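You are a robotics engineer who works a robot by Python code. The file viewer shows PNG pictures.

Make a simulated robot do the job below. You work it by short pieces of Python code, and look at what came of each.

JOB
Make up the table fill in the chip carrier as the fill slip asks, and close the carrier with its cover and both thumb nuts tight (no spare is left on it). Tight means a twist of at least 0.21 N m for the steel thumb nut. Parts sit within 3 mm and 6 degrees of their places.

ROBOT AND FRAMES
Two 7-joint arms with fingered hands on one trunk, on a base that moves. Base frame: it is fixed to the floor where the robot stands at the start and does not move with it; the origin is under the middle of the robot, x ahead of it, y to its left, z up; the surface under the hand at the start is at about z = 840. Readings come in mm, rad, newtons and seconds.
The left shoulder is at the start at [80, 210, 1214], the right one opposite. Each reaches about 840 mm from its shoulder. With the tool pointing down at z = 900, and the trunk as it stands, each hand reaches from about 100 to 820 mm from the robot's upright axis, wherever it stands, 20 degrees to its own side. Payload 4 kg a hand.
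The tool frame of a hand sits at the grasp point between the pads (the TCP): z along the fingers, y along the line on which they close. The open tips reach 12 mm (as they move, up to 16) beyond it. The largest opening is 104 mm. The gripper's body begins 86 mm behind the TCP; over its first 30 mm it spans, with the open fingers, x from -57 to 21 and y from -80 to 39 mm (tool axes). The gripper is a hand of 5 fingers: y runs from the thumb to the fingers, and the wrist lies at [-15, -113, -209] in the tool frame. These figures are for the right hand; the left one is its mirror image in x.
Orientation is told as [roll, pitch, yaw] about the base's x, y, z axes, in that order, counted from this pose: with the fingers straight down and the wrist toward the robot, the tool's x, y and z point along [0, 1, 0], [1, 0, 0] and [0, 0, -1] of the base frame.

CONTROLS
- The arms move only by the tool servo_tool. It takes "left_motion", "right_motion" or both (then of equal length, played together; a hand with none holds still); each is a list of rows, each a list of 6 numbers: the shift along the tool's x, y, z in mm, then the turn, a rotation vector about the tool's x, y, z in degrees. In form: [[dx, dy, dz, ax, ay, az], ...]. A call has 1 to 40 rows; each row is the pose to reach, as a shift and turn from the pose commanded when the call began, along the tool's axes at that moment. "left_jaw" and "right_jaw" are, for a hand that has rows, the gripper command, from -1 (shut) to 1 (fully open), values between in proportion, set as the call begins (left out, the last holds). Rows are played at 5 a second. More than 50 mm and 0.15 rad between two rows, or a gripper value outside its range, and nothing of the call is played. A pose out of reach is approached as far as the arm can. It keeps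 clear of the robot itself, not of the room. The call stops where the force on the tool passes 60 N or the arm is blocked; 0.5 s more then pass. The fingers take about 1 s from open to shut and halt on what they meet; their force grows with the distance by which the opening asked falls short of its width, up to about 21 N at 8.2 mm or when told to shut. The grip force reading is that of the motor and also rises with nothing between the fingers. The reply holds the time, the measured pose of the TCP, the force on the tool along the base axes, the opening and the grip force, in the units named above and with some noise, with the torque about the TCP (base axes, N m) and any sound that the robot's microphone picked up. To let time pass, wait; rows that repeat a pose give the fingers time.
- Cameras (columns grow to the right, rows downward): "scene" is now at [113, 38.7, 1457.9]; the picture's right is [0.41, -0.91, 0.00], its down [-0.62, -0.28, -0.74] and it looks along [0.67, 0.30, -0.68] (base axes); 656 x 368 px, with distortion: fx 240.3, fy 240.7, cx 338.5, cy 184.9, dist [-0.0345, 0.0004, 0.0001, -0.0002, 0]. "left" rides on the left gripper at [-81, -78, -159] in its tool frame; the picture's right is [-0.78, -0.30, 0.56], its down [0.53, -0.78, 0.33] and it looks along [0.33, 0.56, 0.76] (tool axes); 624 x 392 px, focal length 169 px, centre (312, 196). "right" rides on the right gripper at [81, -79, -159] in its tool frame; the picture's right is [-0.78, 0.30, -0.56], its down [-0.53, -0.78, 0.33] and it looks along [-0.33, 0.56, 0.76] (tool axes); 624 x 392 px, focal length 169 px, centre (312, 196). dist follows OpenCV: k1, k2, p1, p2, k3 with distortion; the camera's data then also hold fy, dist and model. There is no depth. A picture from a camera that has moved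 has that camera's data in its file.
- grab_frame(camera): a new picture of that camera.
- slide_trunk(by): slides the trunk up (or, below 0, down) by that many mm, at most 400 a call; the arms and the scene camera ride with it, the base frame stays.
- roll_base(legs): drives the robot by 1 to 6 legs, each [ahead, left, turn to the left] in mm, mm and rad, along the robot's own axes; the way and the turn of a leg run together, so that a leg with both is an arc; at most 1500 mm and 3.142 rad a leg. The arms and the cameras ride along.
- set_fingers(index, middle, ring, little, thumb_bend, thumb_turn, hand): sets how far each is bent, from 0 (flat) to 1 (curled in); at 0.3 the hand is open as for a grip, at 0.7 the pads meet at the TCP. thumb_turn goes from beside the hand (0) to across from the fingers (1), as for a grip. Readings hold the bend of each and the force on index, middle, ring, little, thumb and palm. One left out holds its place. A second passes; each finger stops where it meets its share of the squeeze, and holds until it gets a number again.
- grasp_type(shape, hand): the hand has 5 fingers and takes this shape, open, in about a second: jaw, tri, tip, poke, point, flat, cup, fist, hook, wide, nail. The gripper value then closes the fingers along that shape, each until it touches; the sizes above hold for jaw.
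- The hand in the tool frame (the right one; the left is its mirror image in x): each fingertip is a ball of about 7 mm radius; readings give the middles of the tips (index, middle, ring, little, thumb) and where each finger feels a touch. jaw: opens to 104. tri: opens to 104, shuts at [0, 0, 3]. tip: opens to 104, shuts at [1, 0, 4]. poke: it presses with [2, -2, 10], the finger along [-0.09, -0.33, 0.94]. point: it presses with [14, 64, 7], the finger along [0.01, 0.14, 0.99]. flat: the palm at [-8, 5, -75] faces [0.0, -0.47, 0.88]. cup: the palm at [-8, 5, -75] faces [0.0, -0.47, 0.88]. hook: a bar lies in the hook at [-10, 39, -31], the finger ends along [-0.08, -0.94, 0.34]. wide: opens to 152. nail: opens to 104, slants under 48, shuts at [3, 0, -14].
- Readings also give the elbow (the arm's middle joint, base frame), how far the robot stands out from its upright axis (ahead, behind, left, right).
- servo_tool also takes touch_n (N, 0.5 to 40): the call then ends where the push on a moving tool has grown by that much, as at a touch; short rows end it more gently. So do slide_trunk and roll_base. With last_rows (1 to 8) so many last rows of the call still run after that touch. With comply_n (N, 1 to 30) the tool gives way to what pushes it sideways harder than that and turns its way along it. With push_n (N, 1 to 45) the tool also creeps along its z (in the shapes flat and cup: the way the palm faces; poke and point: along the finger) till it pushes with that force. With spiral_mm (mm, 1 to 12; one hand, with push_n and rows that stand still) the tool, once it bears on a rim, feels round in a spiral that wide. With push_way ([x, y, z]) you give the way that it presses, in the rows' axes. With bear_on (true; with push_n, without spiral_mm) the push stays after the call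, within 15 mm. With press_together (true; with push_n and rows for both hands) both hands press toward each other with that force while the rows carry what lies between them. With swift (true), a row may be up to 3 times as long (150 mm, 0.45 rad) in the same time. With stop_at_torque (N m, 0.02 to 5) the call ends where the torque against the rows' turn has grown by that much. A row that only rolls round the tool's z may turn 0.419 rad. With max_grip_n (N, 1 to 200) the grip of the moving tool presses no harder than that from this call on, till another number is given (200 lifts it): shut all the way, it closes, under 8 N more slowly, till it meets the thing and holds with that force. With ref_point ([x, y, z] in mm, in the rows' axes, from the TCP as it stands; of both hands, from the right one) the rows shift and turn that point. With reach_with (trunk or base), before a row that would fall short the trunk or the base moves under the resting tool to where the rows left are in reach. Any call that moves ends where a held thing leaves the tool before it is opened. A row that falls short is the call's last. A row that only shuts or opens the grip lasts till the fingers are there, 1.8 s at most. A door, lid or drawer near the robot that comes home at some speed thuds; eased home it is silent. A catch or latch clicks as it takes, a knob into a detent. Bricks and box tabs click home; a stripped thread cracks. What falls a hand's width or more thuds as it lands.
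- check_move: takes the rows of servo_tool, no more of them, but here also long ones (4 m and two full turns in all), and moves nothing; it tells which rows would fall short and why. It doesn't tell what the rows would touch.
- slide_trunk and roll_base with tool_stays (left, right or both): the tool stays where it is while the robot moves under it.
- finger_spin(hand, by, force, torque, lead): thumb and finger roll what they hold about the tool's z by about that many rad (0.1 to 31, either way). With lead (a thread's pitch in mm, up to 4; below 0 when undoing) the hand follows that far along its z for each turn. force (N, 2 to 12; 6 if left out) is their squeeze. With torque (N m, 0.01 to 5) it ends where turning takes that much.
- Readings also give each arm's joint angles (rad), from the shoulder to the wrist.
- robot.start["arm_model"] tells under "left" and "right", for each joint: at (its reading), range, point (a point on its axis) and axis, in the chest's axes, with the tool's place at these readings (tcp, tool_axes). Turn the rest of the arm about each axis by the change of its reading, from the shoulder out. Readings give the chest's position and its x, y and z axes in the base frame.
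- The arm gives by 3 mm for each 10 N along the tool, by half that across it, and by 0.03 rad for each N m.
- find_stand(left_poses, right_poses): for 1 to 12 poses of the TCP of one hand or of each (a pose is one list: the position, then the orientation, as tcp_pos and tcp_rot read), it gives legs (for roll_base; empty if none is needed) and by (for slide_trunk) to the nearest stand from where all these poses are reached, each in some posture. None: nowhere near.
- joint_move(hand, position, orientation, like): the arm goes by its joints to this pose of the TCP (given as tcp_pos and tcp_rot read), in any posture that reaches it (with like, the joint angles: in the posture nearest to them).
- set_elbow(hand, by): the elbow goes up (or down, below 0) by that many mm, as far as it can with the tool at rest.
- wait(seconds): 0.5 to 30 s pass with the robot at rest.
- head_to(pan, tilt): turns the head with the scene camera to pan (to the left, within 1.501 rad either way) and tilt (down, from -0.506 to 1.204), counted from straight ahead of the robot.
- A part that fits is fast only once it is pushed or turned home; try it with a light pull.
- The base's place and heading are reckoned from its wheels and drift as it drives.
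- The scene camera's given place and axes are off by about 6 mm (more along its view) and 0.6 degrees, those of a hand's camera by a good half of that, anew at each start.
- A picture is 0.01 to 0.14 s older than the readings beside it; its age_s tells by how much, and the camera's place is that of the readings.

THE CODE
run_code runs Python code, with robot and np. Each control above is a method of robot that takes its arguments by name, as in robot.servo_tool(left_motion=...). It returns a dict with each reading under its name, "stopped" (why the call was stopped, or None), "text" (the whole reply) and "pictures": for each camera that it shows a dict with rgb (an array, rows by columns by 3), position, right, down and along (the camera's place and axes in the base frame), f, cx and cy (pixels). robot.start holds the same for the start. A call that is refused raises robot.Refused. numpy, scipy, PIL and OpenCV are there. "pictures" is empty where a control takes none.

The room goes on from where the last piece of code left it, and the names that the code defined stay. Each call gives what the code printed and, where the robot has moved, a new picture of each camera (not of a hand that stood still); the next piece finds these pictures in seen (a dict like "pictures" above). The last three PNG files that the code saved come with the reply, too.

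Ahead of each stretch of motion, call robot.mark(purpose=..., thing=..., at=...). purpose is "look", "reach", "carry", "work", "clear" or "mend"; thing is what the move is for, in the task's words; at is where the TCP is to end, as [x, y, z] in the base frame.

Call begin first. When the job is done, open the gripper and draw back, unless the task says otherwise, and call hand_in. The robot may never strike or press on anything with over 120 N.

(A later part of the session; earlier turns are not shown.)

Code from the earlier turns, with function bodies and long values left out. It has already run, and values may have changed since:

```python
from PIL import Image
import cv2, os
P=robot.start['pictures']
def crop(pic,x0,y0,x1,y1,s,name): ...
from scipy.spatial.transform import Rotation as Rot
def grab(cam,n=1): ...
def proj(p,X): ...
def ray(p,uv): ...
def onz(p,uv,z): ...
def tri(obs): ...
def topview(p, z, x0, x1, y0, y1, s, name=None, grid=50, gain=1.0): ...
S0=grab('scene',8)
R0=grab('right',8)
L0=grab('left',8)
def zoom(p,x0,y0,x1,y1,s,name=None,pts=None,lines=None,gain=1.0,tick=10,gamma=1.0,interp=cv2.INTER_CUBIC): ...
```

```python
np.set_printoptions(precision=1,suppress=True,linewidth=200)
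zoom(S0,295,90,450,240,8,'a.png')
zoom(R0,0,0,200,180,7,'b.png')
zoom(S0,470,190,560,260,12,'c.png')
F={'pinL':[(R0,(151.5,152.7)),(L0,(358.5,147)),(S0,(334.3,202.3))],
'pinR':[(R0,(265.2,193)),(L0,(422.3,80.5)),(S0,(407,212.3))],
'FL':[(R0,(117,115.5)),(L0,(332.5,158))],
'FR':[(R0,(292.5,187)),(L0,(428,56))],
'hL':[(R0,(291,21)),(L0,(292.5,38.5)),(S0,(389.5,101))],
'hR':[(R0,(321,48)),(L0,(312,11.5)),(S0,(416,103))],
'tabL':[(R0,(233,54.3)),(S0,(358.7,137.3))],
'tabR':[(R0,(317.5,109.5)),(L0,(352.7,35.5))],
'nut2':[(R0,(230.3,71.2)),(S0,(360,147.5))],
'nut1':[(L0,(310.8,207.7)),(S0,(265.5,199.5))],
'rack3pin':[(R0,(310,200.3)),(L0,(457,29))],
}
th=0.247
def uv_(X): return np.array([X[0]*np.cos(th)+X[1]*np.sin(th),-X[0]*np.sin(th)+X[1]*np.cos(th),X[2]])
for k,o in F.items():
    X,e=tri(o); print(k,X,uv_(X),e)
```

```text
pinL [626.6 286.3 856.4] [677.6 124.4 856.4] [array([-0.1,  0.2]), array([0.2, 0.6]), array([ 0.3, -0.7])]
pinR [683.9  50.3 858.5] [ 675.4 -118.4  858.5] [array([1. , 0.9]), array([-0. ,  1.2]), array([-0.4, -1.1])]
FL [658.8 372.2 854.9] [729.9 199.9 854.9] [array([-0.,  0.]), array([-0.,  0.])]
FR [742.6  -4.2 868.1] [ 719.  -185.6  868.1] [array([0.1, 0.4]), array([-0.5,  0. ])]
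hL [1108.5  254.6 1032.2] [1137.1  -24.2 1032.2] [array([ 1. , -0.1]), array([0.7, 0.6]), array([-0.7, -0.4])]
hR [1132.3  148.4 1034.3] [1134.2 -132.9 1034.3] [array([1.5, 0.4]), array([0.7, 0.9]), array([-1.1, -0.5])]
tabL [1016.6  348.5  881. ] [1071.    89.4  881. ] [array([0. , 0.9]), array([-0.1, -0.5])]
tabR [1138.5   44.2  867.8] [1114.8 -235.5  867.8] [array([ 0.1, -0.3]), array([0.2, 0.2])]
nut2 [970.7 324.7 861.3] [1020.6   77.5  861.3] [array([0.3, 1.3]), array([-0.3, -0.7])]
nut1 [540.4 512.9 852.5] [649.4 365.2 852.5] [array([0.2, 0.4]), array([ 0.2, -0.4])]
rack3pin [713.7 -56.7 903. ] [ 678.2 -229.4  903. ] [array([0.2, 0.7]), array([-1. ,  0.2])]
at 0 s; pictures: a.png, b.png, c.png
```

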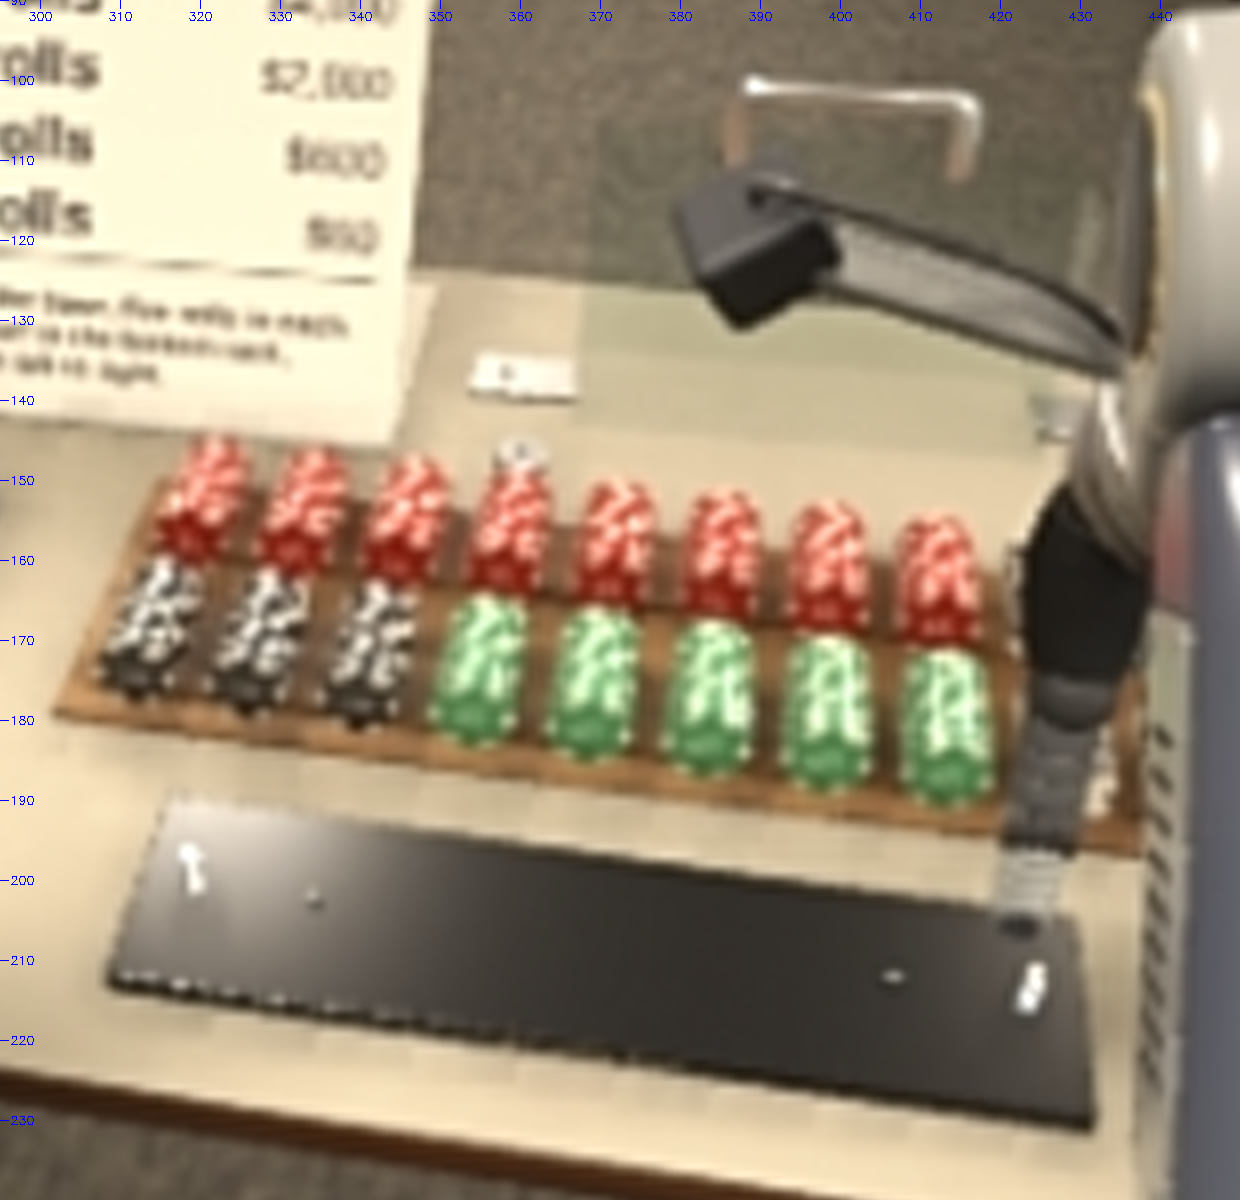

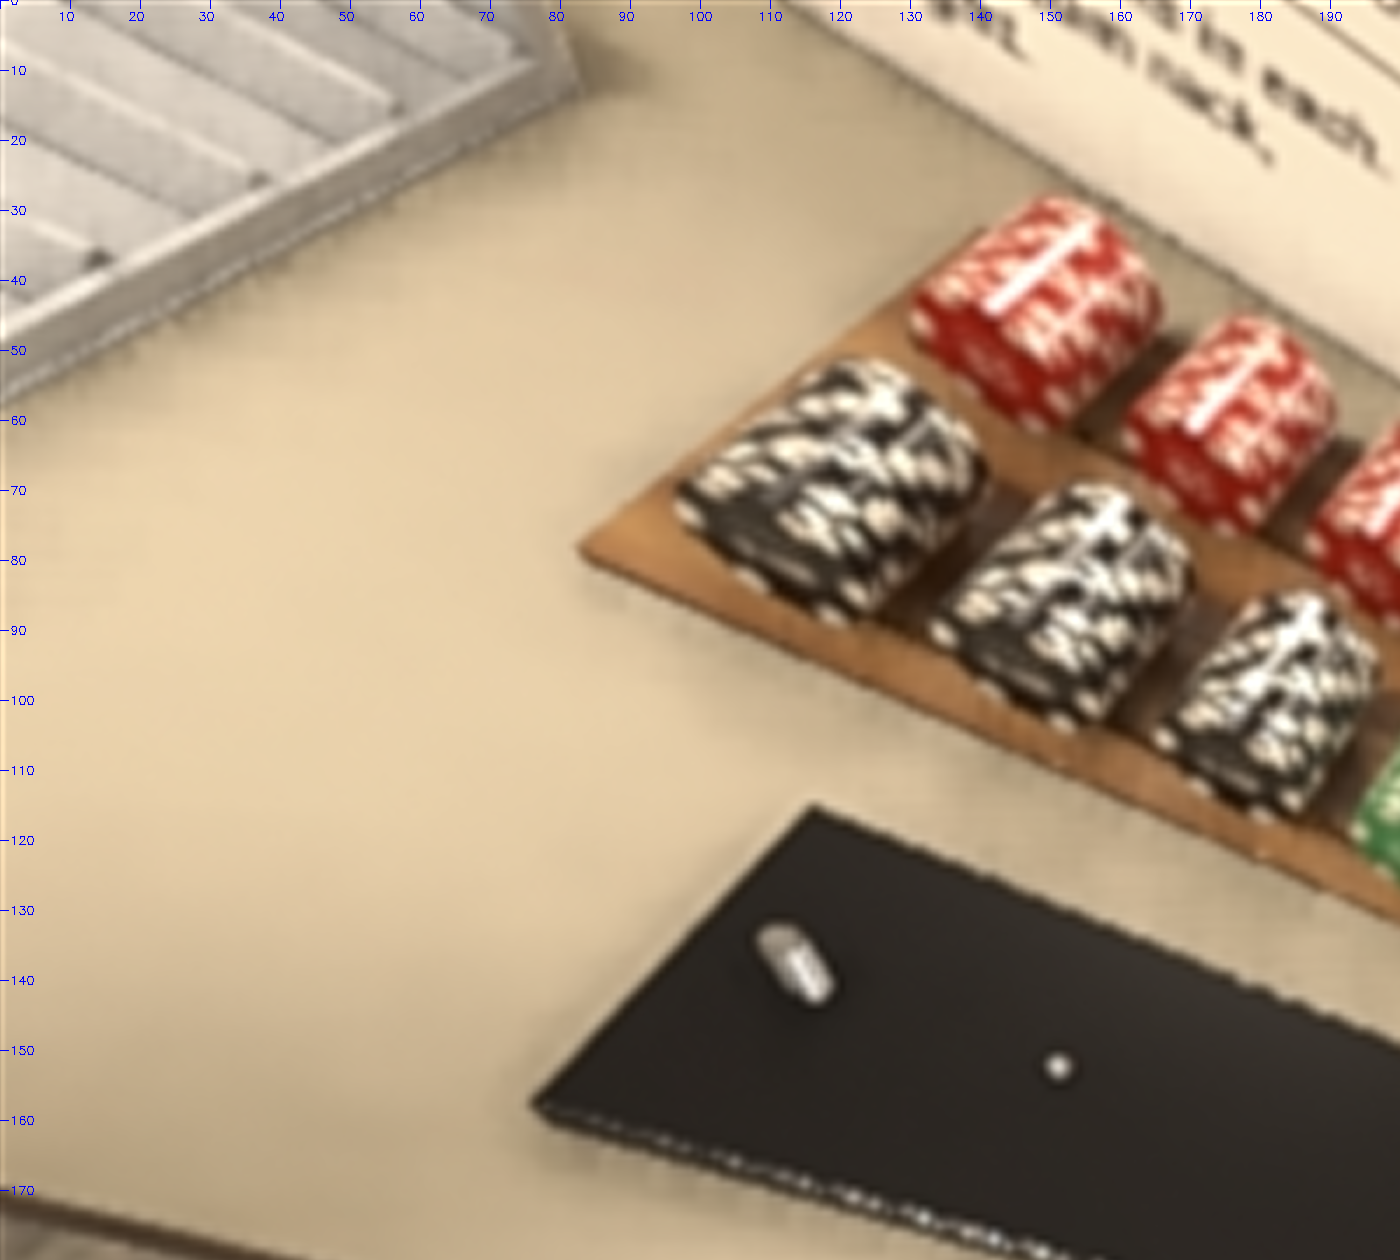

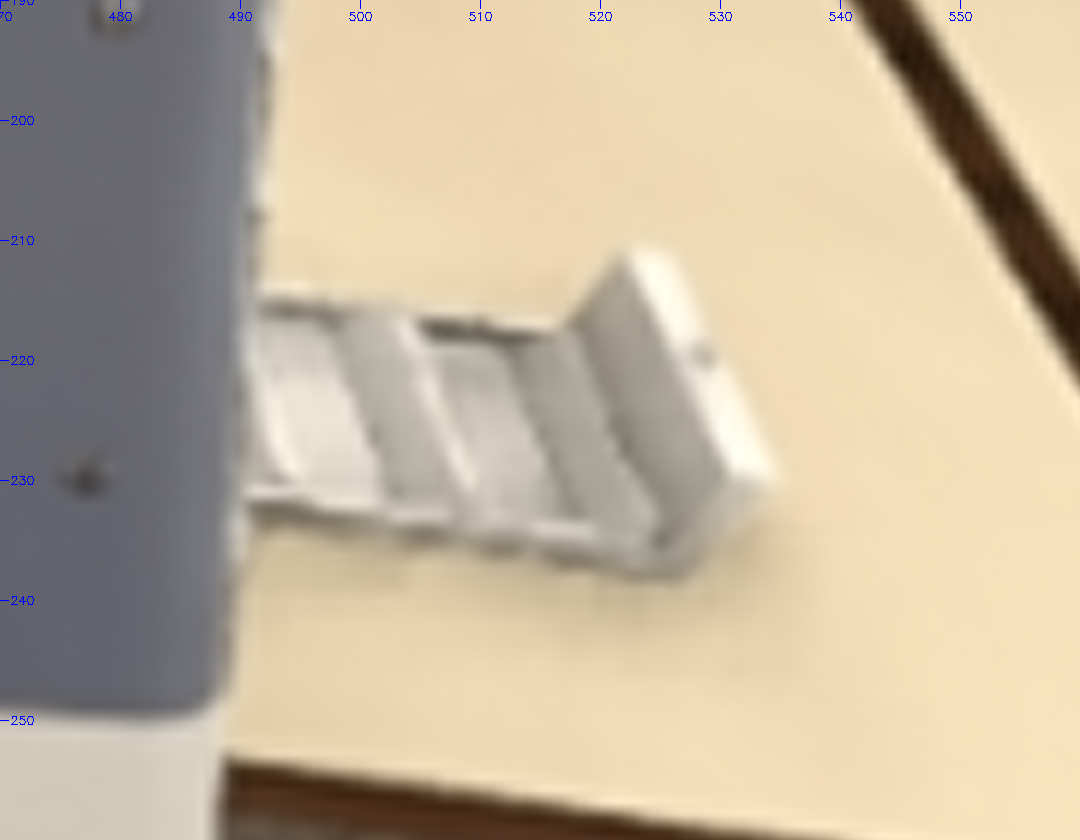

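```python
from scipy.optimize import least_squares
AM=robot.start['arm_model']
RREF=np.array([[0,1,0],[1,0,0],[0,0,-1.]]).T
def rpy2R(r): return Rot.from_euler('xyz',r).as_matrix()@RREF
def R2rpy(R): return Rot.from_matrix(R@RREF.T).as_euler('xyz')
def fk(h,q,allp=False):
    m=AM[h]; R=np.eye(3); t=np.zeros(3); pts=[]
    for i in range(7):
        a=np.array(m['axis'][i]);a=a/np.linalg.norm(a);p=np.array(m['point'][i])
        pts.append(R@p+t)
        Ri=Rot.from_rotvec(a*(q[i]-m['at'][i])).as_matrix()
        t=R@(p-Ri@p)+t; R=R@Ri
    T=R@np.array(m['tcp'])+t; A=R@np.array(m['tool_axes']).T
    return (T,A,np.array(pts)) if allp else (T,A)
def ik(h,p,R,q0,w=0.02):
    lo,hi=np.array(AM[h]['range']).T
    q0=np.clip(q0,lo+1e-3,hi-1e-3); mid=(lo+hi)/2; half=(hi-lo)/2
    def f(q):
        T,A=fk(h,q)
        return np.r_[(T-p),Rot.from_matrix(A@R.T).as_rotvec()*200,w*10*(q-q0),0.5*((q-mid)/half)**6]
    s=least_squares(f,q0,bounds=(lo,hi))
    return s.x,np.linalg.norm(s.fun[:6])
np.set_printoptions(precision=2,suppress=True,linewidth=200)
qn={'left':np.array([0.4,0.7,-0.3,1.3,0,-1.2,0.]),'right':np.array([0.4,0.7,0.3,1.3,0,-1.2,0.])}
tests=[('right','rack3',(678,-350,852),0),('right','place',(677,3,865),0),('right','white',(945,-280,875),0),('right','green',(840,60,875),0),
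('right','slot',(677,-90,980),0),('right','cover',(1136,-78,1030),0),('right','coverhi',(1100,-78,1200),0),('right','coverover',(677,3,1205),0),('right','nut2',(1030,77,855),0),('right','studR',(677,-177,875),0),
('left','rack1a',(810,400,852),-90),('left','rack1b',(810,400,852),90),('left','rack2a',(750,540,852),-90),('left','rack2b',(750,540,852),90),('left','place',(677,3,960),0),('left','black',(830,250,875),0),('left','red',(945,0,875),0),('left','nut1',(650,365,855),0),('left','studL',(677,183,875),0)]
for su,sv in [(280,30),(340,30)]:
    print('stand',su,sv)
    for h,n,p,yw in tests:
        q,e=ik(h,np.array(p)-[su+2.6,sv+1.4,1215],rpy2R([0,0,np.radians(yw)]),qn[h])
        print(h,n,q,round(e,1),'elbow',fk(h,q,True)[2][3].round(0)+[su,sv,1215])
```

```text
stand 280 30
right rack3 [ 0.47  0.11  0.29  1.9   0.39 -1.52 -0.68] 0.0 elbow [ 374. -183.  915.]
right place [-0.36  0.1  -0.35  1.97 -0.37 -1.55  0.63] 0.0 elbow [ 371. -184.  915.]
right white [ 0.18  0.79  0.12  1.03  0.09 -1.2  -0.29] 0.0 elbow [ 555. -215.  991.]
right green [-0.48  0.62 -0.12  1.32 -0.28 -1.39  0.57] 0.0 elbow [ 499. -112.  959.]
right slot [-1.25  0.54  1.02  2.26 -0.55 -1.8  -0.2 ] 0.0 elbow [388. -38. 953.]
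right cover [-0.12  1.56 -0.88  0.03  0.75 -0.78  0.2 ] 49.2 elbow [ 657. -162. 1200.]
right coverhi [-0.13  1.84 -0.68  0.03  0.58 -1.07  0.17] 41.3 elbow [ 650. -157. 1279.]
right coverover [ 0.37  2.01 -1.07  1.84  1.47 -1.88  1.46] 0.0 elbow [ 608. -299. 1333.]
right nut2 [-0.4   1.29 -0.5   0.03  0.12 -0.69  0.63] 20.0 elbow [ 623.  -80. 1116.]
right studR [ 0.08 -0.09 -0.03  2.18  0.03 -1.45 -0.05] 0.0 elbow [ 311. -178.  918.]
left rack1a [ 0.72  1.04 -0.65  0.6   1.16 -1.77 -1.89] 0.0 elbow [ 539.  413. 1052.]
left rack1b [-0.01  0.61  0.19  1.25 -0.75 -1.69  1.26] 0.0 elbow [514. 233. 959.]
left rack2a [ 0.8   1.29  0.03  0.03  0.42 -1.8  -2.37] 0.2 elbow [ 556.  440. 1114.]
left rack2b [ 0.44  0.55  0.04  1.33 -0.59 -1.55  1.01] 0.0 elbow [485. 296. 950.]
left place [-0.96  0.45  0.15  1.95 -0.53 -1.86  0.51] 0.0 elbow [420. 145. 937.]
left black [ 0.34  0.42 -0.35  1.64  0.13 -1.38  0.05] 0.0 elbow [454. 280. 934.]
left red [-0.31  0.95 -0.36  0.79 -0.06 -1.16  0.61] 0.0 elbow [ 582.  175. 1026.]
left nut1 [ 0.66 -0.06  0.01  2.07  0.39 -1.49 -0.6 ] 0.0 elbow [329. 215. 917.]
left studL [ 0.26 -0.09 -0.44  2.17 -0.14 -1.45  0.14] 0.0 elbow [313. 236. 918.]
stand 340 30
right rack3 [ 0.48 -0.03  0.42  2.04  0.5  -1.57 -0.78] 0.0 elbow [ 397. -161.  916.]
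right place [-0.33 -0.06 -0.52  2.11 -0.49 -1.59  0.71] 0.0 elbow [ 388. -202.  916.]
right white [ 0.21  0.61  0.1   1.33  0.13 -1.32 -0.3 ] 0.0 elbow [ 570. -211.  958.]
right green [-0.51  0.47 -0.17  1.54 -0.31 -1.49  0.62] 0.0 elbow [ 523. -127.  939.]
right slot [-1.44  0.33  1.03  2.45 -0.52 -1.92 -0.02] 0.0 elbow [413. -92. 928.]
right cover [-0.14  1.59 -0.04  0.03 -0.06 -0.96  0.18] 7.1 elbow [ 715. -140. 1200.]
right coverhi [-0.15  1.88  0.02  0.03 -0.12 -1.26  0.15] 4.1 elbow [ 706. -137. 1287.]
right coverover [ 0.36  2.09 -1.    1.97  1.63 -1.94  1.66] 0.0 elbow [ 661. -291. 1354.]
right nut2 [-0.45  1.06 -0.02  0.48 -0.31 -0.98  0.56] 0.0 elbow [ 645.  -72. 1051.]
right studR [ 0.1  -0.34 -0.02  2.35  0.05 -1.37 -0.08] 0.0 elbow [ 299. -169.  939.]
left rack1a [ 1.02  0.96 -1.    0.96  1.4  -1.75 -1.75] 0.0 elbow [ 529.  451. 1035.]
left rack1b [-0.09  0.44  0.3   1.52 -0.77 -1.73  1.18] 0.0 elbow [526. 223. 936.]
left rack2a [ 1.15  1.13 -1.07  0.61  1.46 -1.84 -2.15] 0.0 elbow [ 510.  490. 1080.]
left rack2b [ 0.48  0.39  0.08  1.56 -0.57 -1.57  0.9 ] 0.0 elbow [503. 281. 931.]
left place [-1.31  0.38  0.36  2.08 -0.68 -1.91  0.54] 0.0 elbow [435. 147. 930.]
left black [ 0.39  0.23 -0.35  1.86  0.1  -1.44 -0.  ] 0.0 elbow [462. 264. 919.]
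left red [-0.28  0.77 -0.41  1.12 -0.1  -1.32  0.66] 0.0 elbow [608. 193. 987.]
left nut1 [ 0.65 -0.23  0.2   2.2   0.51 -1.51 -0.74] 0.0 elbow [351. 183. 928.]
left studL [ 0.22 -0.35 -0.4   2.33 -0.21 -1.36  0.09] 0.0 elbow [298. 220. 940.]
at 0 s; pictures: none, as the robot has not moved
```

```python
r=robot.grab_frame(camera='right'); print(r.keys())
for i in range(5):
    p=robot.grab_frame(camera='right')['pictures']['right']; print(p['position'],p['along']*1000,p['age_s'])
def T2B(p): return np.array([p[0]*np.cos(th)-p[1]*np.sin(th),p[0]*np.sin(th)+p[1]*np.cos(th),p[2]])
Lp=[list(T2B(p))+[0,0,th+np.radians(y)] for h,n,p,y in tests if h=='left' and not n.endswith('a')]
Rp=[list(T2B(p))+[0,0,th+np.radians(y)] for h,n,p,y in tests if h=='right' and n not in('cover','coverhi')]
r=robot.find_stand(left_poses=[[float(a) for a in x] for x in Lp],right_poses=[[float(a) for a in x] for x in Rp]); print(r['text'])
for su,sv,dz in [(320,30,100),(340,30,120),(360,30,150)]:
    print('stand',su,sv,dz)
    for h,n,p,yw in tests:
        if n.endswith('a'): continue
        q,e=ik(h,np.array(p)-[su+2.6,sv+1.4,1215+dz],rpy2R([0,0,np.radians(yw)]),qn[h])
        print(h,n,q,round(e,1),'elbow',fk(h,q,True)[2][3].round(0)+[su,sv,1215+dz])
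```

```text
dict_keys(['stopped', 'text', 'taken', 'pictures'])
[ 466.5  102.8 1265.6] [ 556.1 -334.2 -760.9] 0.103
[ 466.5  102.8 1265.6] [ 556.1 -334.2 -760.9] 0.103
[ 466.5  102.8 1265.6] [ 556.1 -334.2 -760.9] 0.103
[ 466.5  102.8 1265.6] [ 556.1 -334.2 -760.9] 0.103
[ 466.5  102.8 1265.6] [ 556.1 -334.2 -760.9] 0.103
legs: [[525.0, 150.0, 0.0], [0.0, 0.0, 0.524]]
by: 200.0
stand 320 30 100
right rack3 [ 0.43 -0.11  0.37  1.75  0.52 -1.2  -0.87] 0.0 elbow [ 354. -153. 1019.]
right place [-0.24 -0.16 -0.49  1.82 -0.51 -1.2   0.77] 0.0 elbow [ 336. -206. 1022.]
right white [ 0.19  0.58  0.12  1.03  0.14 -0.99 -0.36] 0.0 elbow [ 543. -208. 1053.]
right green [-0.47  0.41 -0.19  1.27 -0.33 -1.17  0.72] 0.0 elbow [ 490. -138. 1032.]
right slot [-0.1  -0.18 -0.3   2.26 -0.28 -1.48  0.32] 0.0 elbow [ 327. -195. 1023.]
right cover [-0.13  1.41 -0.48  0.03  0.34 -0.73  0.22] 25.0 elbow [ 690. -152. 1251.]
right coverhi [-0.15  1.71  0.08  0.03 -0.18 -1.1   0.16] 1.0 elbow [ 694. -136. 1337.]
right coverover [-1.57  1.21  0.83  2.13 -1.37 -1.78 -0.31] 0.0 elbow [ 382.   95. 1198.]
right nut2 [-0.42  1.12 -0.57  0.03  0.07 -0.56  0.78] 19.6 elbow [ 642.  -83. 1171.]
right studR [ 0.12 -0.4  -0.03  2.03  0.05 -0.99 -0.11] 0.0 elbow [ 264. -167. 1046.]
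left rack1b [ 0.21  0.4  -0.13  1.2  -0.59 -1.55  1.49] 0.0 elbow [ 494.  261. 1032.]
left rack2b [ 0.56  0.35 -0.07  1.26 -0.56 -1.32  1.14] 0.0 elbow [ 469.  284. 1027.]
left place [-0.3   0.16 -0.69  1.92 -0.43 -1.66  0.89] 0.0 elbow [ 432.  241. 1017.]
left black [ 0.38  0.15 -0.34  1.58  0.08 -1.09 -0.04] 0.0 elbow [ 421.  255. 1016.]
left red [-0.31  0.75 -0.4   0.79 -0.14 -0.99  0.73] 0.0 elbow [ 583.  187. 1085.]
left nut1 [ 0.6  -0.29  0.15  1.89  0.51 -1.14 -0.84] 0.0 elbow [ 313.  177. 1034.]
left studL [ 0.24 -0.41 -0.33  2.02 -0.17 -0.98  0.07] 0.0 elbow [ 263.  212. 1048.]
stand 340 30 120
right rack3 [ 0.44 -0.17  0.4   1.72  0.57 -1.15 -0.94] 0.0 elbow [ 359. -145. 1042.]
right place [-0.21 -0.24 -0.53  1.8  -0.58 -1.12  0.82] 0.0 elbow [ 335. -210. 1047.]
right white [ 0.2   0.5   0.12  1.07  0.16 -0.96 -0.38] 0.0 elbow [ 543. -205. 1063.]
right green [-0.47  0.35 -0.22  1.29 -0.36 -1.14  0.77] 0.0 elbow [ 495. -147. 1047.]
right slot [-0.08 -0.32 -0.32  2.27 -0.32 -1.35  0.33] 0.0 elbow [ 308. -197. 1056.]
right cover [-0.14  1.38 -0.19  0.03  0.06 -0.74  0.21] 12.7 elbow [ 706. -145. 1261.]
right coverhi [-0.17  1.49  0.06  0.42 -0.15 -1.27  0.14] 0.0 elbow [ 710. -131. 1290.]
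right coverover [-1.63  1.1   0.82  2.2  -1.33 -1.81 -0.25] 0.0 elbow [ 387.   78. 1187.]
right nut2 [-0.44  1.09 -0.42  0.03 -0.11 -0.55  0.82] 13.3 elbow [ 653.  -79. 1179.]
right studR [ 0.12 -0.48 -0.02  2.01  0.07 -0.88 -0.13] 0.0 elbow [ 262. -163. 1078.]
left rack1b [ 0.25  0.33 -0.17  1.23 -0.59 -1.51  1.51] 0.0 elbow [ 493.  261. 1046.]
left rack2b [ 0.58  0.29 -0.06  1.28 -0.56 -1.26  1.14] 0.0 elbow [ 472.  276. 1042.]
left place [-0.23  0.07 -0.8   1.92 -0.49 -1.6   0.93] 0.0 elbow [ 428.  251. 1035.]
left black [ 0.39  0.07 -0.33  1.6   0.07 -1.02 -0.07] 0.0 elbow [ 418.  245. 1035.]
left red [-0.31  0.68 -0.42  0.84 -0.17 -0.98  0.77] 0.0 elbow [ 588.  193. 1092.]
left nut1 [ 0.59 -0.35  0.2   1.86  0.57 -1.08 -0.92] 0.0 elbow [ 319.  168. 1060.]
left studL [ 0.23 -0.5  -0.3   1.99 -0.18 -0.87  0.06] 0.0 elbow [ 260.  208. 1081.]
stand 360 30 150
right rack3 [ 0.44 -0.22  0.42  1.66  0.64 -1.07 -1.04] 0.0 elbow [ 367. -138. 1076.]
right place [-0.17 -0.31 -0.56  1.73 -0.65 -1.02  0.89] 0.0 elbow [ 334. -210. 1084.]
right white [ 0.21  0.43  0.12  1.07  0.19 -0.9  -0.41] 0.0 elbow [ 544. -202. 1084.]
right green [-0.47  0.29 -0.26  1.27 -0.4  -1.08  0.85] 0.0 elbow [ 499. -156. 1072.]
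right slot [-0.06 -0.47 -0.34  2.23 -0.37 -1.18  0.35] 0.0 elbow [ 287. -197. 1105.]
right cover [-0.15  1.34  0.03  0.03 -0.17 -0.73  0.22] 2.4 elbow [ 722. -138. 1277.]
right coverhi [-0.17  1.32  0.05  0.65 -0.14 -1.34  0.13] 0.0 elbow [ 719. -131. 1272.]
right coverover [-1.69  0.9   0.82  2.28 -1.23 -1.88 -0.13] 0.0 elbow [ 396.   42. 1169.]
right nut2 [-0.46  1.03 -0.42  0.03 -0.17 -0.51  0.9 ] 12.0 elbow [ 663.  -79. 1195.]
right studR [ 0.12 -0.55 -0.01  1.94  0.09 -0.74 -0.16] 0.0 elbow [ 264. -161. 1120.]
left rack1b [ 0.29  0.26 -0.22  1.21 -0.59 -1.44  1.56] 0.0 elbow [ 493.  260. 1071.]
left rack2b [ 0.61  0.23 -0.06  1.25 -0.58 -1.17  1.17] 0.0 elbow [ 477.  267. 1069.]
left place [-0.13 -0.05 -0.9   1.88 -0.58 -1.49  0.97] 0.0 elbow [ 413.  258. 1067.]
left black [ 0.4  -0.01 -0.3   1.57  0.07 -0.92 -0.12] 0.0 elbow [ 415.  235. 1066.]
left red [-0.32  0.62 -0.44  0.84 -0.21 -0.93  0.83] 0.0 elbow [ 592.  197. 1111.]
left nut1 [ 0.57 -0.4   0.25  1.78  0.65 -1.   -1.03] 0.0 elbow [ 328.  162. 1096.]
left studL [ 0.23 -0.57 -0.27  1.92 -0.18 -0.73  0.05] 0.0 elbow [ 263.  204. 1123.]
at 0 s; pictures: scene
```

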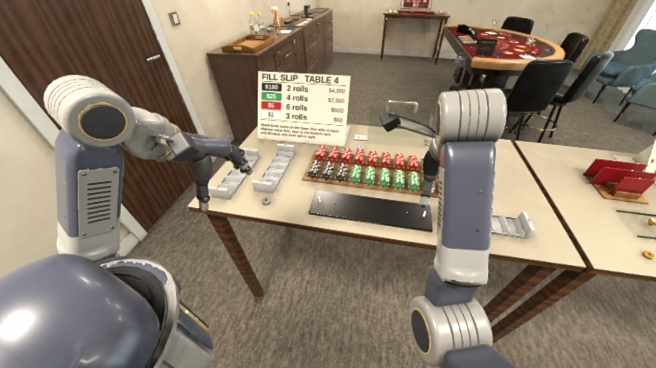

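```python
th=0.24
tgt=T2B([305,35,0])[:2]-[-1.6,-0.1]
t=th+0.001
V=np.array([[np.sin(t)/t,-(1-np.cos(t))/t],[(1-np.cos(t))/t,np.sin(t)/t]])
al=np.linalg.solve(V,tgt); print(al)
robot.mark(purpose='reach',thing='chip racks on the table',at=[820,255,1188])
r=robot.slide_trunk(by=80)
r=robot.roll_base(legs=[[float(al[0]),float(al[1]),float(t)]])
print(r['stopped'])
r=robot.head_to(pan=0.0,tilt=1.0)
print(r['text'])
```

```text
[300.98  71.19]
None
clock: 5.8
left_tcp_pos: [530.7, 563.2, 1207.4]
left_tcp_rot: [-0.004, 0.003, 0.25]
left_wrist_force: [0.2, -0.5, -0.4]
left_ft_torque: [0.02, 0.0, 0.0]
left_opening: 103.6
left_grip_force: 0.1
left_shape: jaw
left_bend: [0.3, 0.3, 0.3, 0.3, 0.3, 0.97]
left_finger forces: [0.0, 0.0, 0.0, 0.0, 0.0, 0.0]
left_fingertips: [[-6.2, 57.6, 3.5], [10.7, 59.7, 3.8], [27.9, 59.9, -0.5], [42.8, 57.3, -19.0], [0.2, -59.1, 2.4]]
left_joint angles: [-1.667, -1.161, 2.562, 2.075, 1.354, -1.995, 0.218]
left_elbow: [270.5, 590.8, 1158.2]
right_tcp_pos: [817.6, 258.9, 1188.9]
right_tcp_rot: [-0.004, 0.001, 0.248]
right_wrist_force: [0.0, -0.3, -0.2]
right_ft_torque: [0.01, -0.01, 0.0]
right_opening: 103.8
right_grip_force: 0.1
right_shape: jaw
right_bend: [0.3, 0.3, 0.3, 0.3, 0.3, 0.97]
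right_finger forces: [0.1, 0.0, 0.1, 0.0, 0.0, 0.0]
right_fingertips: [[6.9, 58.5, 3.5], [-11.6, 58.9, 4.0], [-27.9, 59.0, -0.4], [-42.9, 57.1, -19.7], [0.2, -59.5, 1.8]]
right_joint angles: [-0.599, 1.094, 0.07, 1.454, -0.412, -1.939, 0.279]
right_elbow: [593.1, 113.3, 1136.4]
trunk travel left (down, up): [-670.0, 170.0]
robot x, y, heading: [293.3, 101.4, 0.249]
stands out: [620.0, 270.0, 546.0, 298.0]
chest position: [296.0, 106.0, 1294.5]
chest axes: [[0.9693, 0.2457, -0.0022], [-0.2457, 0.9693, -0.0017], [0.0017, 0.0022, 1.0]]
head pan, tilt: [0.0, 0.998]
at 6 s; pictures: scene, right, left
```

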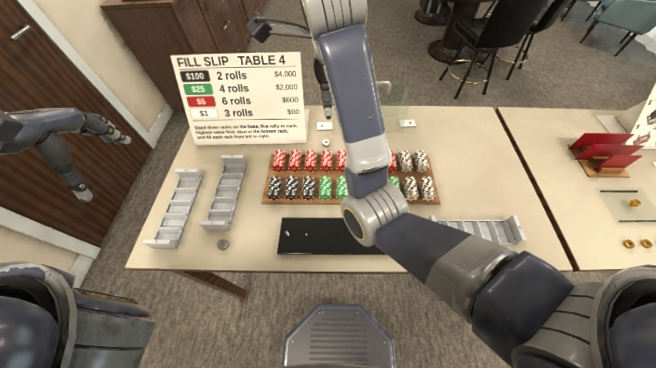

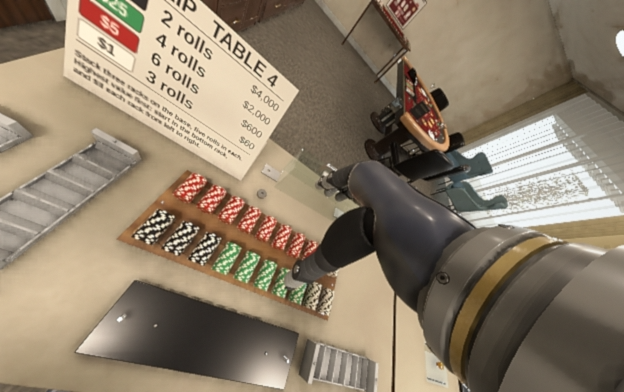

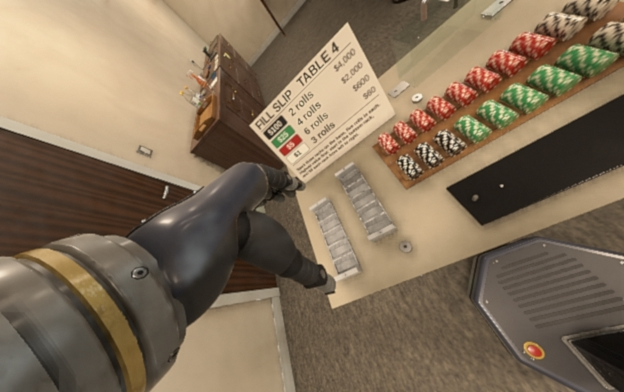

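```python
last=r
th=0.24
Rw=Rot.from_euler('z',th).as_matrix()   # table -> base
def toW(p):
    p=dict(p)
    for k in('position','right','down','along'): p[k]=Rw.T@np.array(p[k])
    return p
def grabW(cam,n=6): return toW(grab(cam,n))
S1,R1,L1=grabW('scene'),grabW('right'),grabW('left')
zoom(R1,50,0,310,200,6,'a.png',tick=0)
topview(S1,840,520,1220,-600,680,1.3,'b.png')
topview(R1,840,520,1220,-600,680,1.3,'c.png')
```

```text
at 6 s; pictures: a.png, b.png, c.png
```

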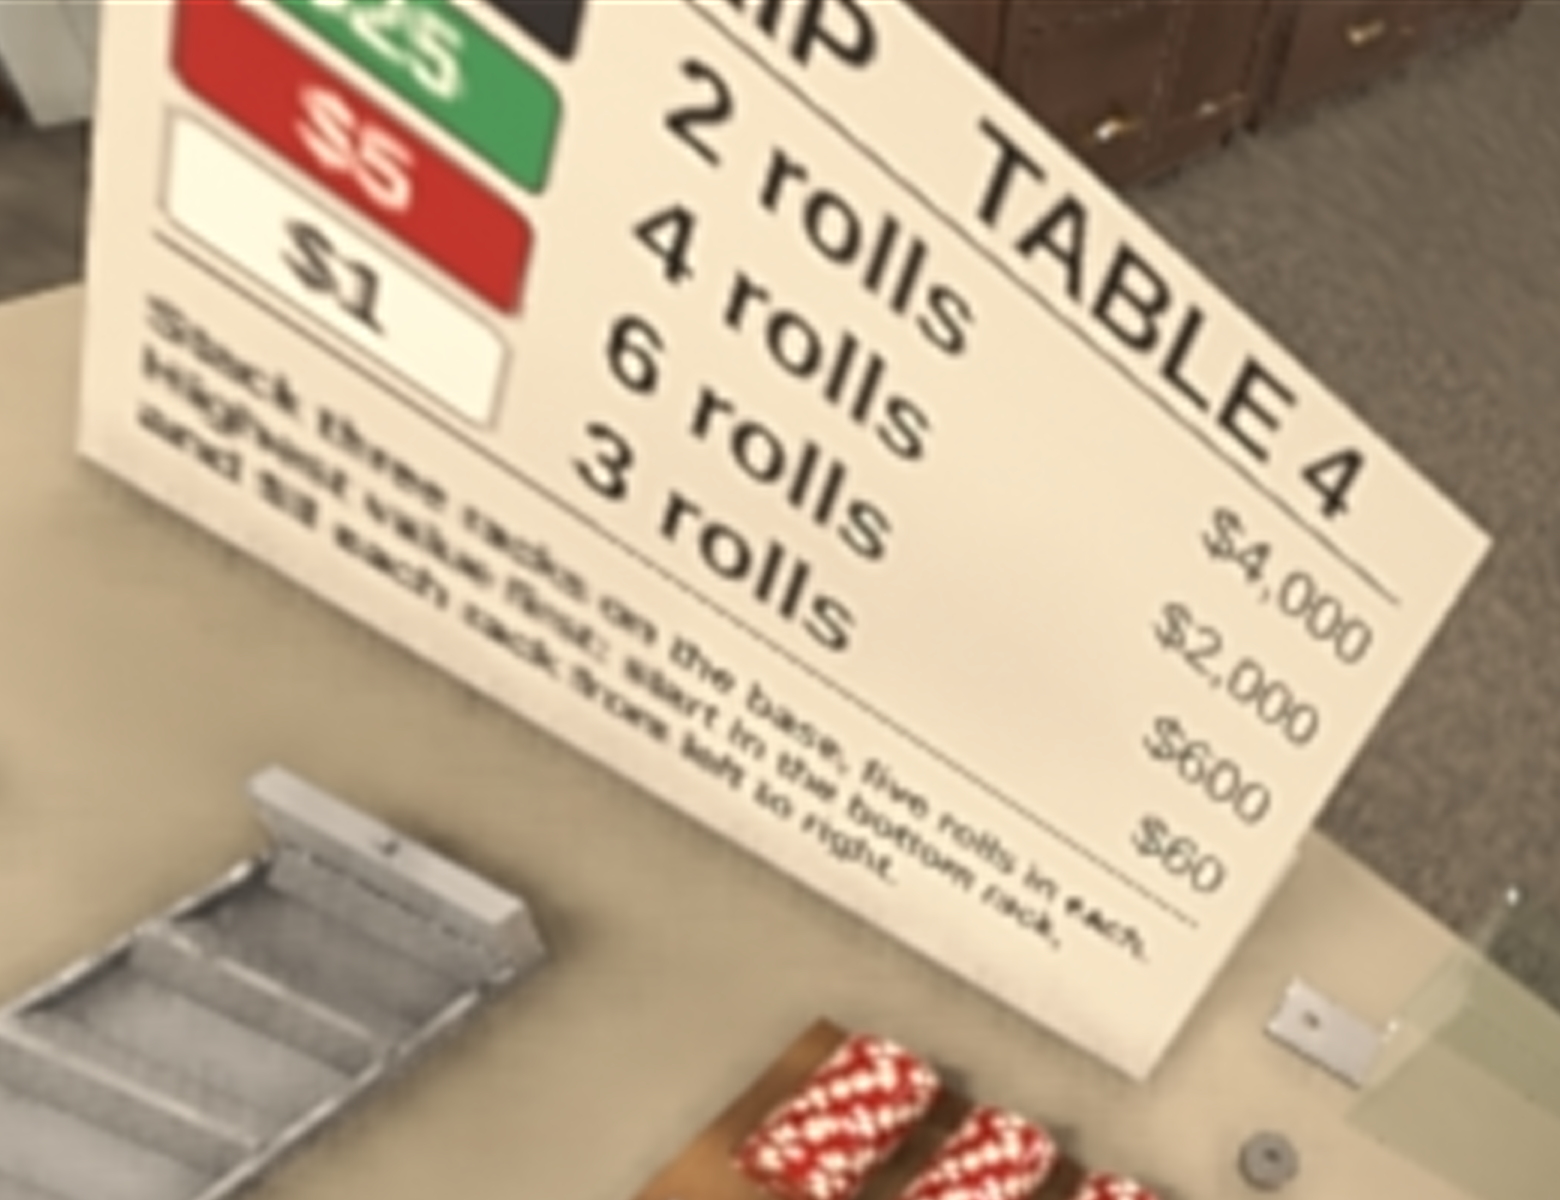

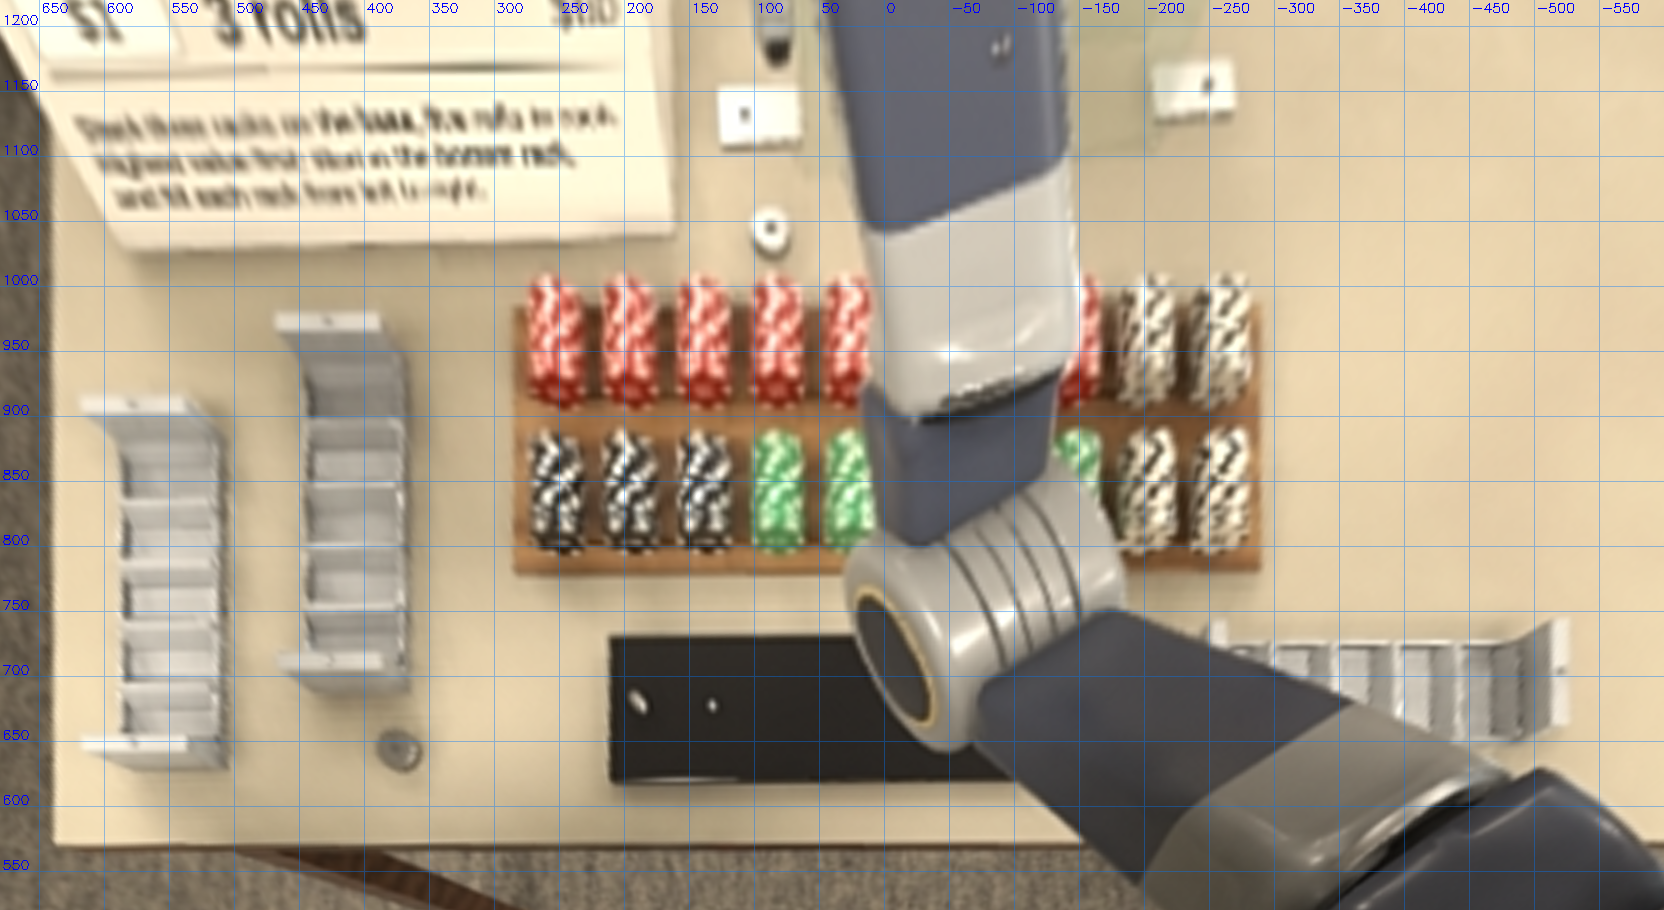

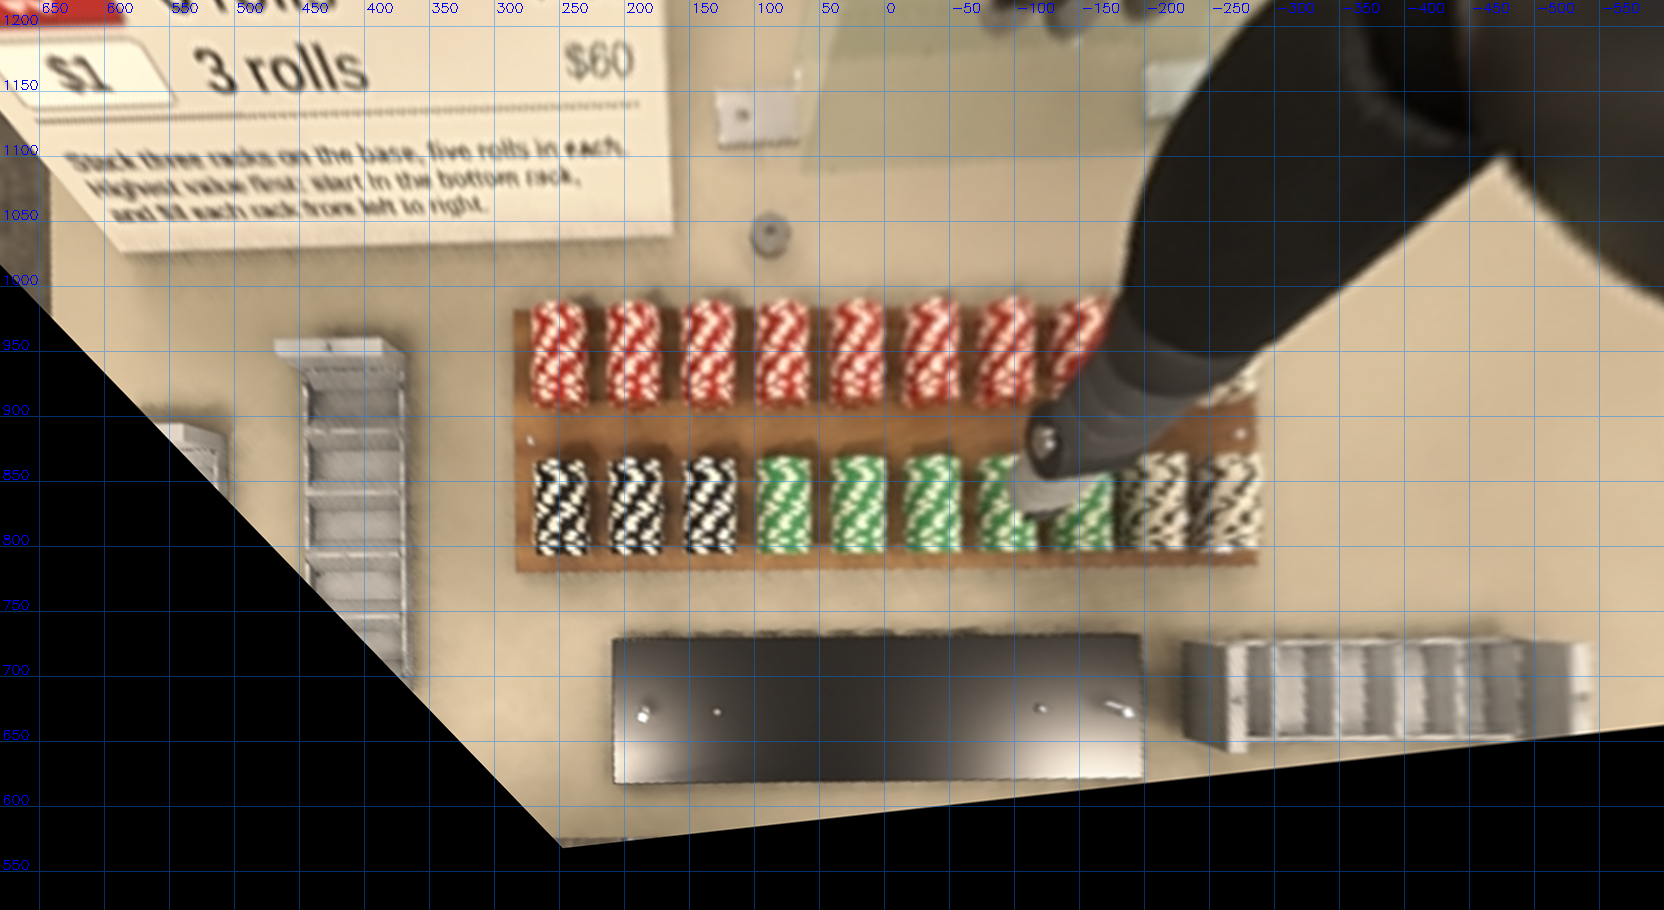

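```python
from scipy.spatial.transform import Slerp
def pose(h,r=None):
    r=r or last
    return Rw.T@np.array(r[h+'_tcp_pos'],float), Rw.T@rpy2R(r[h+'_tcp_rot'])
def RY(yaw=0,pitch=0,roll=0): return rpy2R(np.radians([roll,pitch,yaw]))
def B(p): return [float(round(a,1)) for a in Rw@np.array(p,float)]
def Brpy(R): return [float(a) for a in R2rpy(Rw@R)]
def chestW(r=None):
    r=r or last
    return Rw.T@np.array(r['chest position']), Rw.T@np.array(r['chest axes']).T
def ikW(h,p,R,q0=None):
    c,A=chestW()
    return ik(h,A.T@(np.array(p,float)-c),A.T@R,qn[h] if q0 is None else np.array(q0))
def fkW(h,q):
    c,A=chestW(); T,R,pts=fk(h,q,True); return c+A@T,A@R,c+pts@A.T
def curve(p0,R0,wps,rad=40):
    # dense rounded polyline through waypoints [(p,R[,radius])]
    P=[np.array(p0,float)]+[np.array(w[0],float) for w in wps]
    Rs=[R0]
    for w in wps: Rs.append(w[1] if w[1] is not None else Rs[-1])
    rads=[0]+[(w[2] if len(w)>2 else rad) for w in wps]
    n=len(P); L=[max(np.linalg.norm(P[i+1]-P[i]),1e-6) for i in range(n-1)]
    pts=[];ts=[]
    cur=P[0];ct=0.
    for i in range(1,n):
        if i<n-1:
            a=min(rads[i],L[i-1]*(0.5 if i>1 else 0.9)); b=min(rads[i],L[i]*(0.5 if i<n-2 else 0.9))
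            A=P[i]+(P[i-1]-P[i])*a/L[i-1]; Bq=P[i]+(P[i+1]-P[i])*b/L[i]; ta=i-a/L[i-1]; tb=i+b/L[i]
        else: A=P[i];ta=float(i)
        for s in np.linspace(0,1,40,endpoint=False): pts.append(cur+(A-cur)*s); ts.append(ct+(ta-ct)*s)
        if i<n-1:
            for s in np.linspace(0,1,40,endpoint=False):
                pts.append((1-s)**2*A+2*s*(1-s)*P[i]+s*s*Bq); ts.append((1-s)**2*ta+2*s*(1-s)*i+s*s*tb)
            cur=Bq;ct=tb
    pts.append(P[-1]);ts.append(n-1.)
    return np.array(pts),Slerp(np.arange(n),Rot.from_matrix(Rs)),np.clip(np.array(ts),0,n-1)
def plan(h,wps,v=42,w=0.125,rad=40,n=None,acc=14,end=3.0,start=None):
    p0,R0=start or pose(h)
    pts,sl,ts=curve(p0,R0,wps,rad); rs=sl(ts)
    ds=np.maximum(np.linalg.norm(np.diff(pts,axis=0),axis=1),(rs[1:]*rs[:-1].inv()).magnitude()*v/w)+1e-9
    s=np.r_[0,np.cumsum(ds)]; S=s[-1]
    g=np.linspace(0,S,400); gm=(g[1:]+g[:-1])/2
    vv=np.minimum(v,np.minimum(np.sqrt(2*acc*gm+16),np.sqrt(2*acc*0.7*(S-gm)+end**2)))
    T=np.r_[0,np.cumsum(np.diff(g)/vv)]
    N=max(1,int(np.ceil(T[-1])))
    if n: N=max(N,n)
    si=np.interp(np.linspace(0,T[-1],N+1)[1:],T,g)
    pp=np.stack([np.interp(si,s,pts[:,k]) for k in range(3)],1); RR=sl(np.clip(np.interp(si,s,ts),0,ts[-1])).as_matrix()
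    return list(zip(pp,RR))
def torows(h,pl):
    p0,R0=pose(h)
    return [[float(a) for a in np.r_[R0.T@(p-p0),np.degrees(Rot.from_matrix(R0.T@R).as_rotvec())]] for p,R in pl]
def status(h,r=None):
    r=r or last;p,R=pose(h,r)
    return f"{h} p={p.round(1)} rpy={np.degrees(R2rpy(R)).round(2)} F={(Rw.T@np.array(r[h+'_wrist_force'])).round(1)} T={(Rw.T@np.array(r[h+'_ft_torque'])).round(2)} open={r[h+'_opening']} grip={r[h+'_grip_force']} ff={r[h+'_finger forces']} elbow={(Rw.T@np.array(r[h+'_elbow'])).round(0)} q={np.array(r[h+'_joint angles']).round(2)}"
def extra(r):
    keys=set(r.keys()); out=[]
    for ln in r['text'].split('\n'):
        k=ln.split(':')[0]
        if k.startswith(('left_','right_')) or k in('clock','trunk travel left (down, up)','robot x, y, heading','stands out','chest position','chest axes','head pan, tilt'): continue
        out.append(ln)
    return ' | '.join(out)
def servo(plans,jaw={},show=True,**kw):
    global last
    N=max(len(p) for p in plans.values()); a={}
    for h,pl in plans.items():
        pl=list(pl)+[pl[-1]]*(N-len(pl)); a[h+'_motion']=torows(h,pl)
        if h in jaw: a[h+'_jaw']=float(jaw[h])
    r=robot.servo_tool(**a,**kw); last=r
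    if show:
        print('t',r['clock'],'rows',N,'stopped',r['stopped'],extra(r))
        for h in plans: print(' ',status(h))
    return r
def check(plans):
    N=max(len(p) for p in plans.values()); a={}
    for h,pl in plans.items():
        pl=list(pl)+[pl[-1]]*(N-len(pl)); a[h+'_motion']=torows(h,pl)
    return robot.check_move(**a)['text']
def mark(purpose,thing,p): robot.mark(purpose=purpose,thing=thing,at=B(p))
print(last['right_tcp_rot'],last['right_tcp_pos'])
print(status('left'));print(status('right'))
q0=np.array(last['left_joint angles'])
q1,e=ikW('left',[730,330,1060],RY(),[0.9,0.7,-0.5,1.8,0.3,-1.6,0]);print(q1,e,fkW('left',q1)[2][3])
for s in np.linspace(0,1,11):
    T,R,pts=fkW('left',q0+(q1-q0)*s); print(T.round(0),np.degrees(R2rpy(R)).round(0),pts[3].round(0))
for tp in ([730,330,1060],[829,136,900],[675,97,900]):
    print(check({'left':plan('left',[(tp,RY())])}))
print(check({'right':plan('right',[([689,-358,930],RY())])}))
```

```text
[-0.004, 0.001, 0.248] [817.6, 258.9, 1188.9]
left p=[ 649.4  420.9 1207.4] rpy=[-0.23  0.17  0.57] F=[ 0.1 -0.5 -0.4] T=[ 0.02 -0.    0.  ] open=103.6 grip=0.1 ff=[0.0, 0.0, 0.0, 0.0, 0.0, 0.0] elbow=[ 403.  510. 1158.] q=[-1.67 -1.16  2.56  2.08  1.35 -2.    0.22]
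right p=[ 855.7   57.1 1188.9] rpy=[-0.23  0.06  0.46] F=[-0.1 -0.3 -0.2] T=[ 0.01 -0.01  0.  ] open=103.8 grip=0.1 ff=[0.1, 0.0, 0.1, 0.0, 0.0, 0.0] elbow=[ 603.  -31. 1136.] q=[-0.6   1.09  0.07  1.45 -0.41 -1.94  0.28]
[ 1.32  0.7  -1.09  2.14  0.69 -1.68  0.24] 0.0005238875165564918 [ 416.79  427.03 1059.92]
[ 647.  419. 1209.] [-0. -0.  0.] [ 401.  510. 1160.]
[ 591.  430. 1102.] [-8. 16.  9.] [ 322.  474. 1116.]
[ 541.  390. 1019.] [-19.  28.  11.] [ 270.  414. 1079.]
[524. 318. 970.] [-33.  34.   7.] [ 251.  346. 1048.]
[547. 244. 960.] [-46.  31.   1.] [ 265.  283. 1024.]
[597. 192. 980.] [-53.  23.  -3.] [ 305.  242. 1006.]
[ 655.  172. 1018.] [-52.  13.  -3.] [358. 230. 996.]
[ 705.  181. 1058.] [-45.   3.  -3.] [410. 251. 995.]
[ 736.  212. 1083.] [-32.  -3.  -2.] [ 443.  300. 1005.]
[ 747.  263. 1084.] [-17.  -5.  -2.] [ 447.  364. 1026.]
[ 730.  330. 1060.] [-0. -0. -0.] [ 417.  427. 1060.]
every row is in reach
left fingertips at the last pose, as now bent (base frame): [[688.0, 501.0, 1058.0], [685.0, 518.0, 1057.0], [682.0, 535.0, 1061.0], [676.0, 549.0, 1080.0], [573.0, 480.0, 1059.0]]
left hand would fall short: row 8, 9, 10, 11, 12, 13, 14 (row 8: joint 1, 2 at its end (1 is at the shoulder); short by 42.0 mm and 0.0 rad; another posture of the arm reaches the last pose; with reach_with the robot looks for a place from which the rows are in reach)
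left fingertips at the last pose, as now bent (base frame): [[830.0, 337.0, 898.0], [827.0, 353.0, 897.0], [824.0, 370.0, 901.0], [818.0, 384.0, 920.0], [715.0, 315.0, 899.0]]
every row is in reach
left fingertips at the last pose, as now bent (base frame): [[690.0, 262.0, 897.0], [687.0, 279.0, 897.0], [684.0, 296.0, 901.0], [677.0, 310.0, 920.0], [575.0, 240.0, 898.0]]
every row is in reach
right fingertips at the last pose, as now bent (base frame): [[808.0, -166.0, 926.0], [813.0, -182.0, 925.0], [817.0, -199.0, 929.0], [818.0, -214.0, 948.0], [695.0, -200.0, 927.0]]
at 6 s; pictures: scene
```

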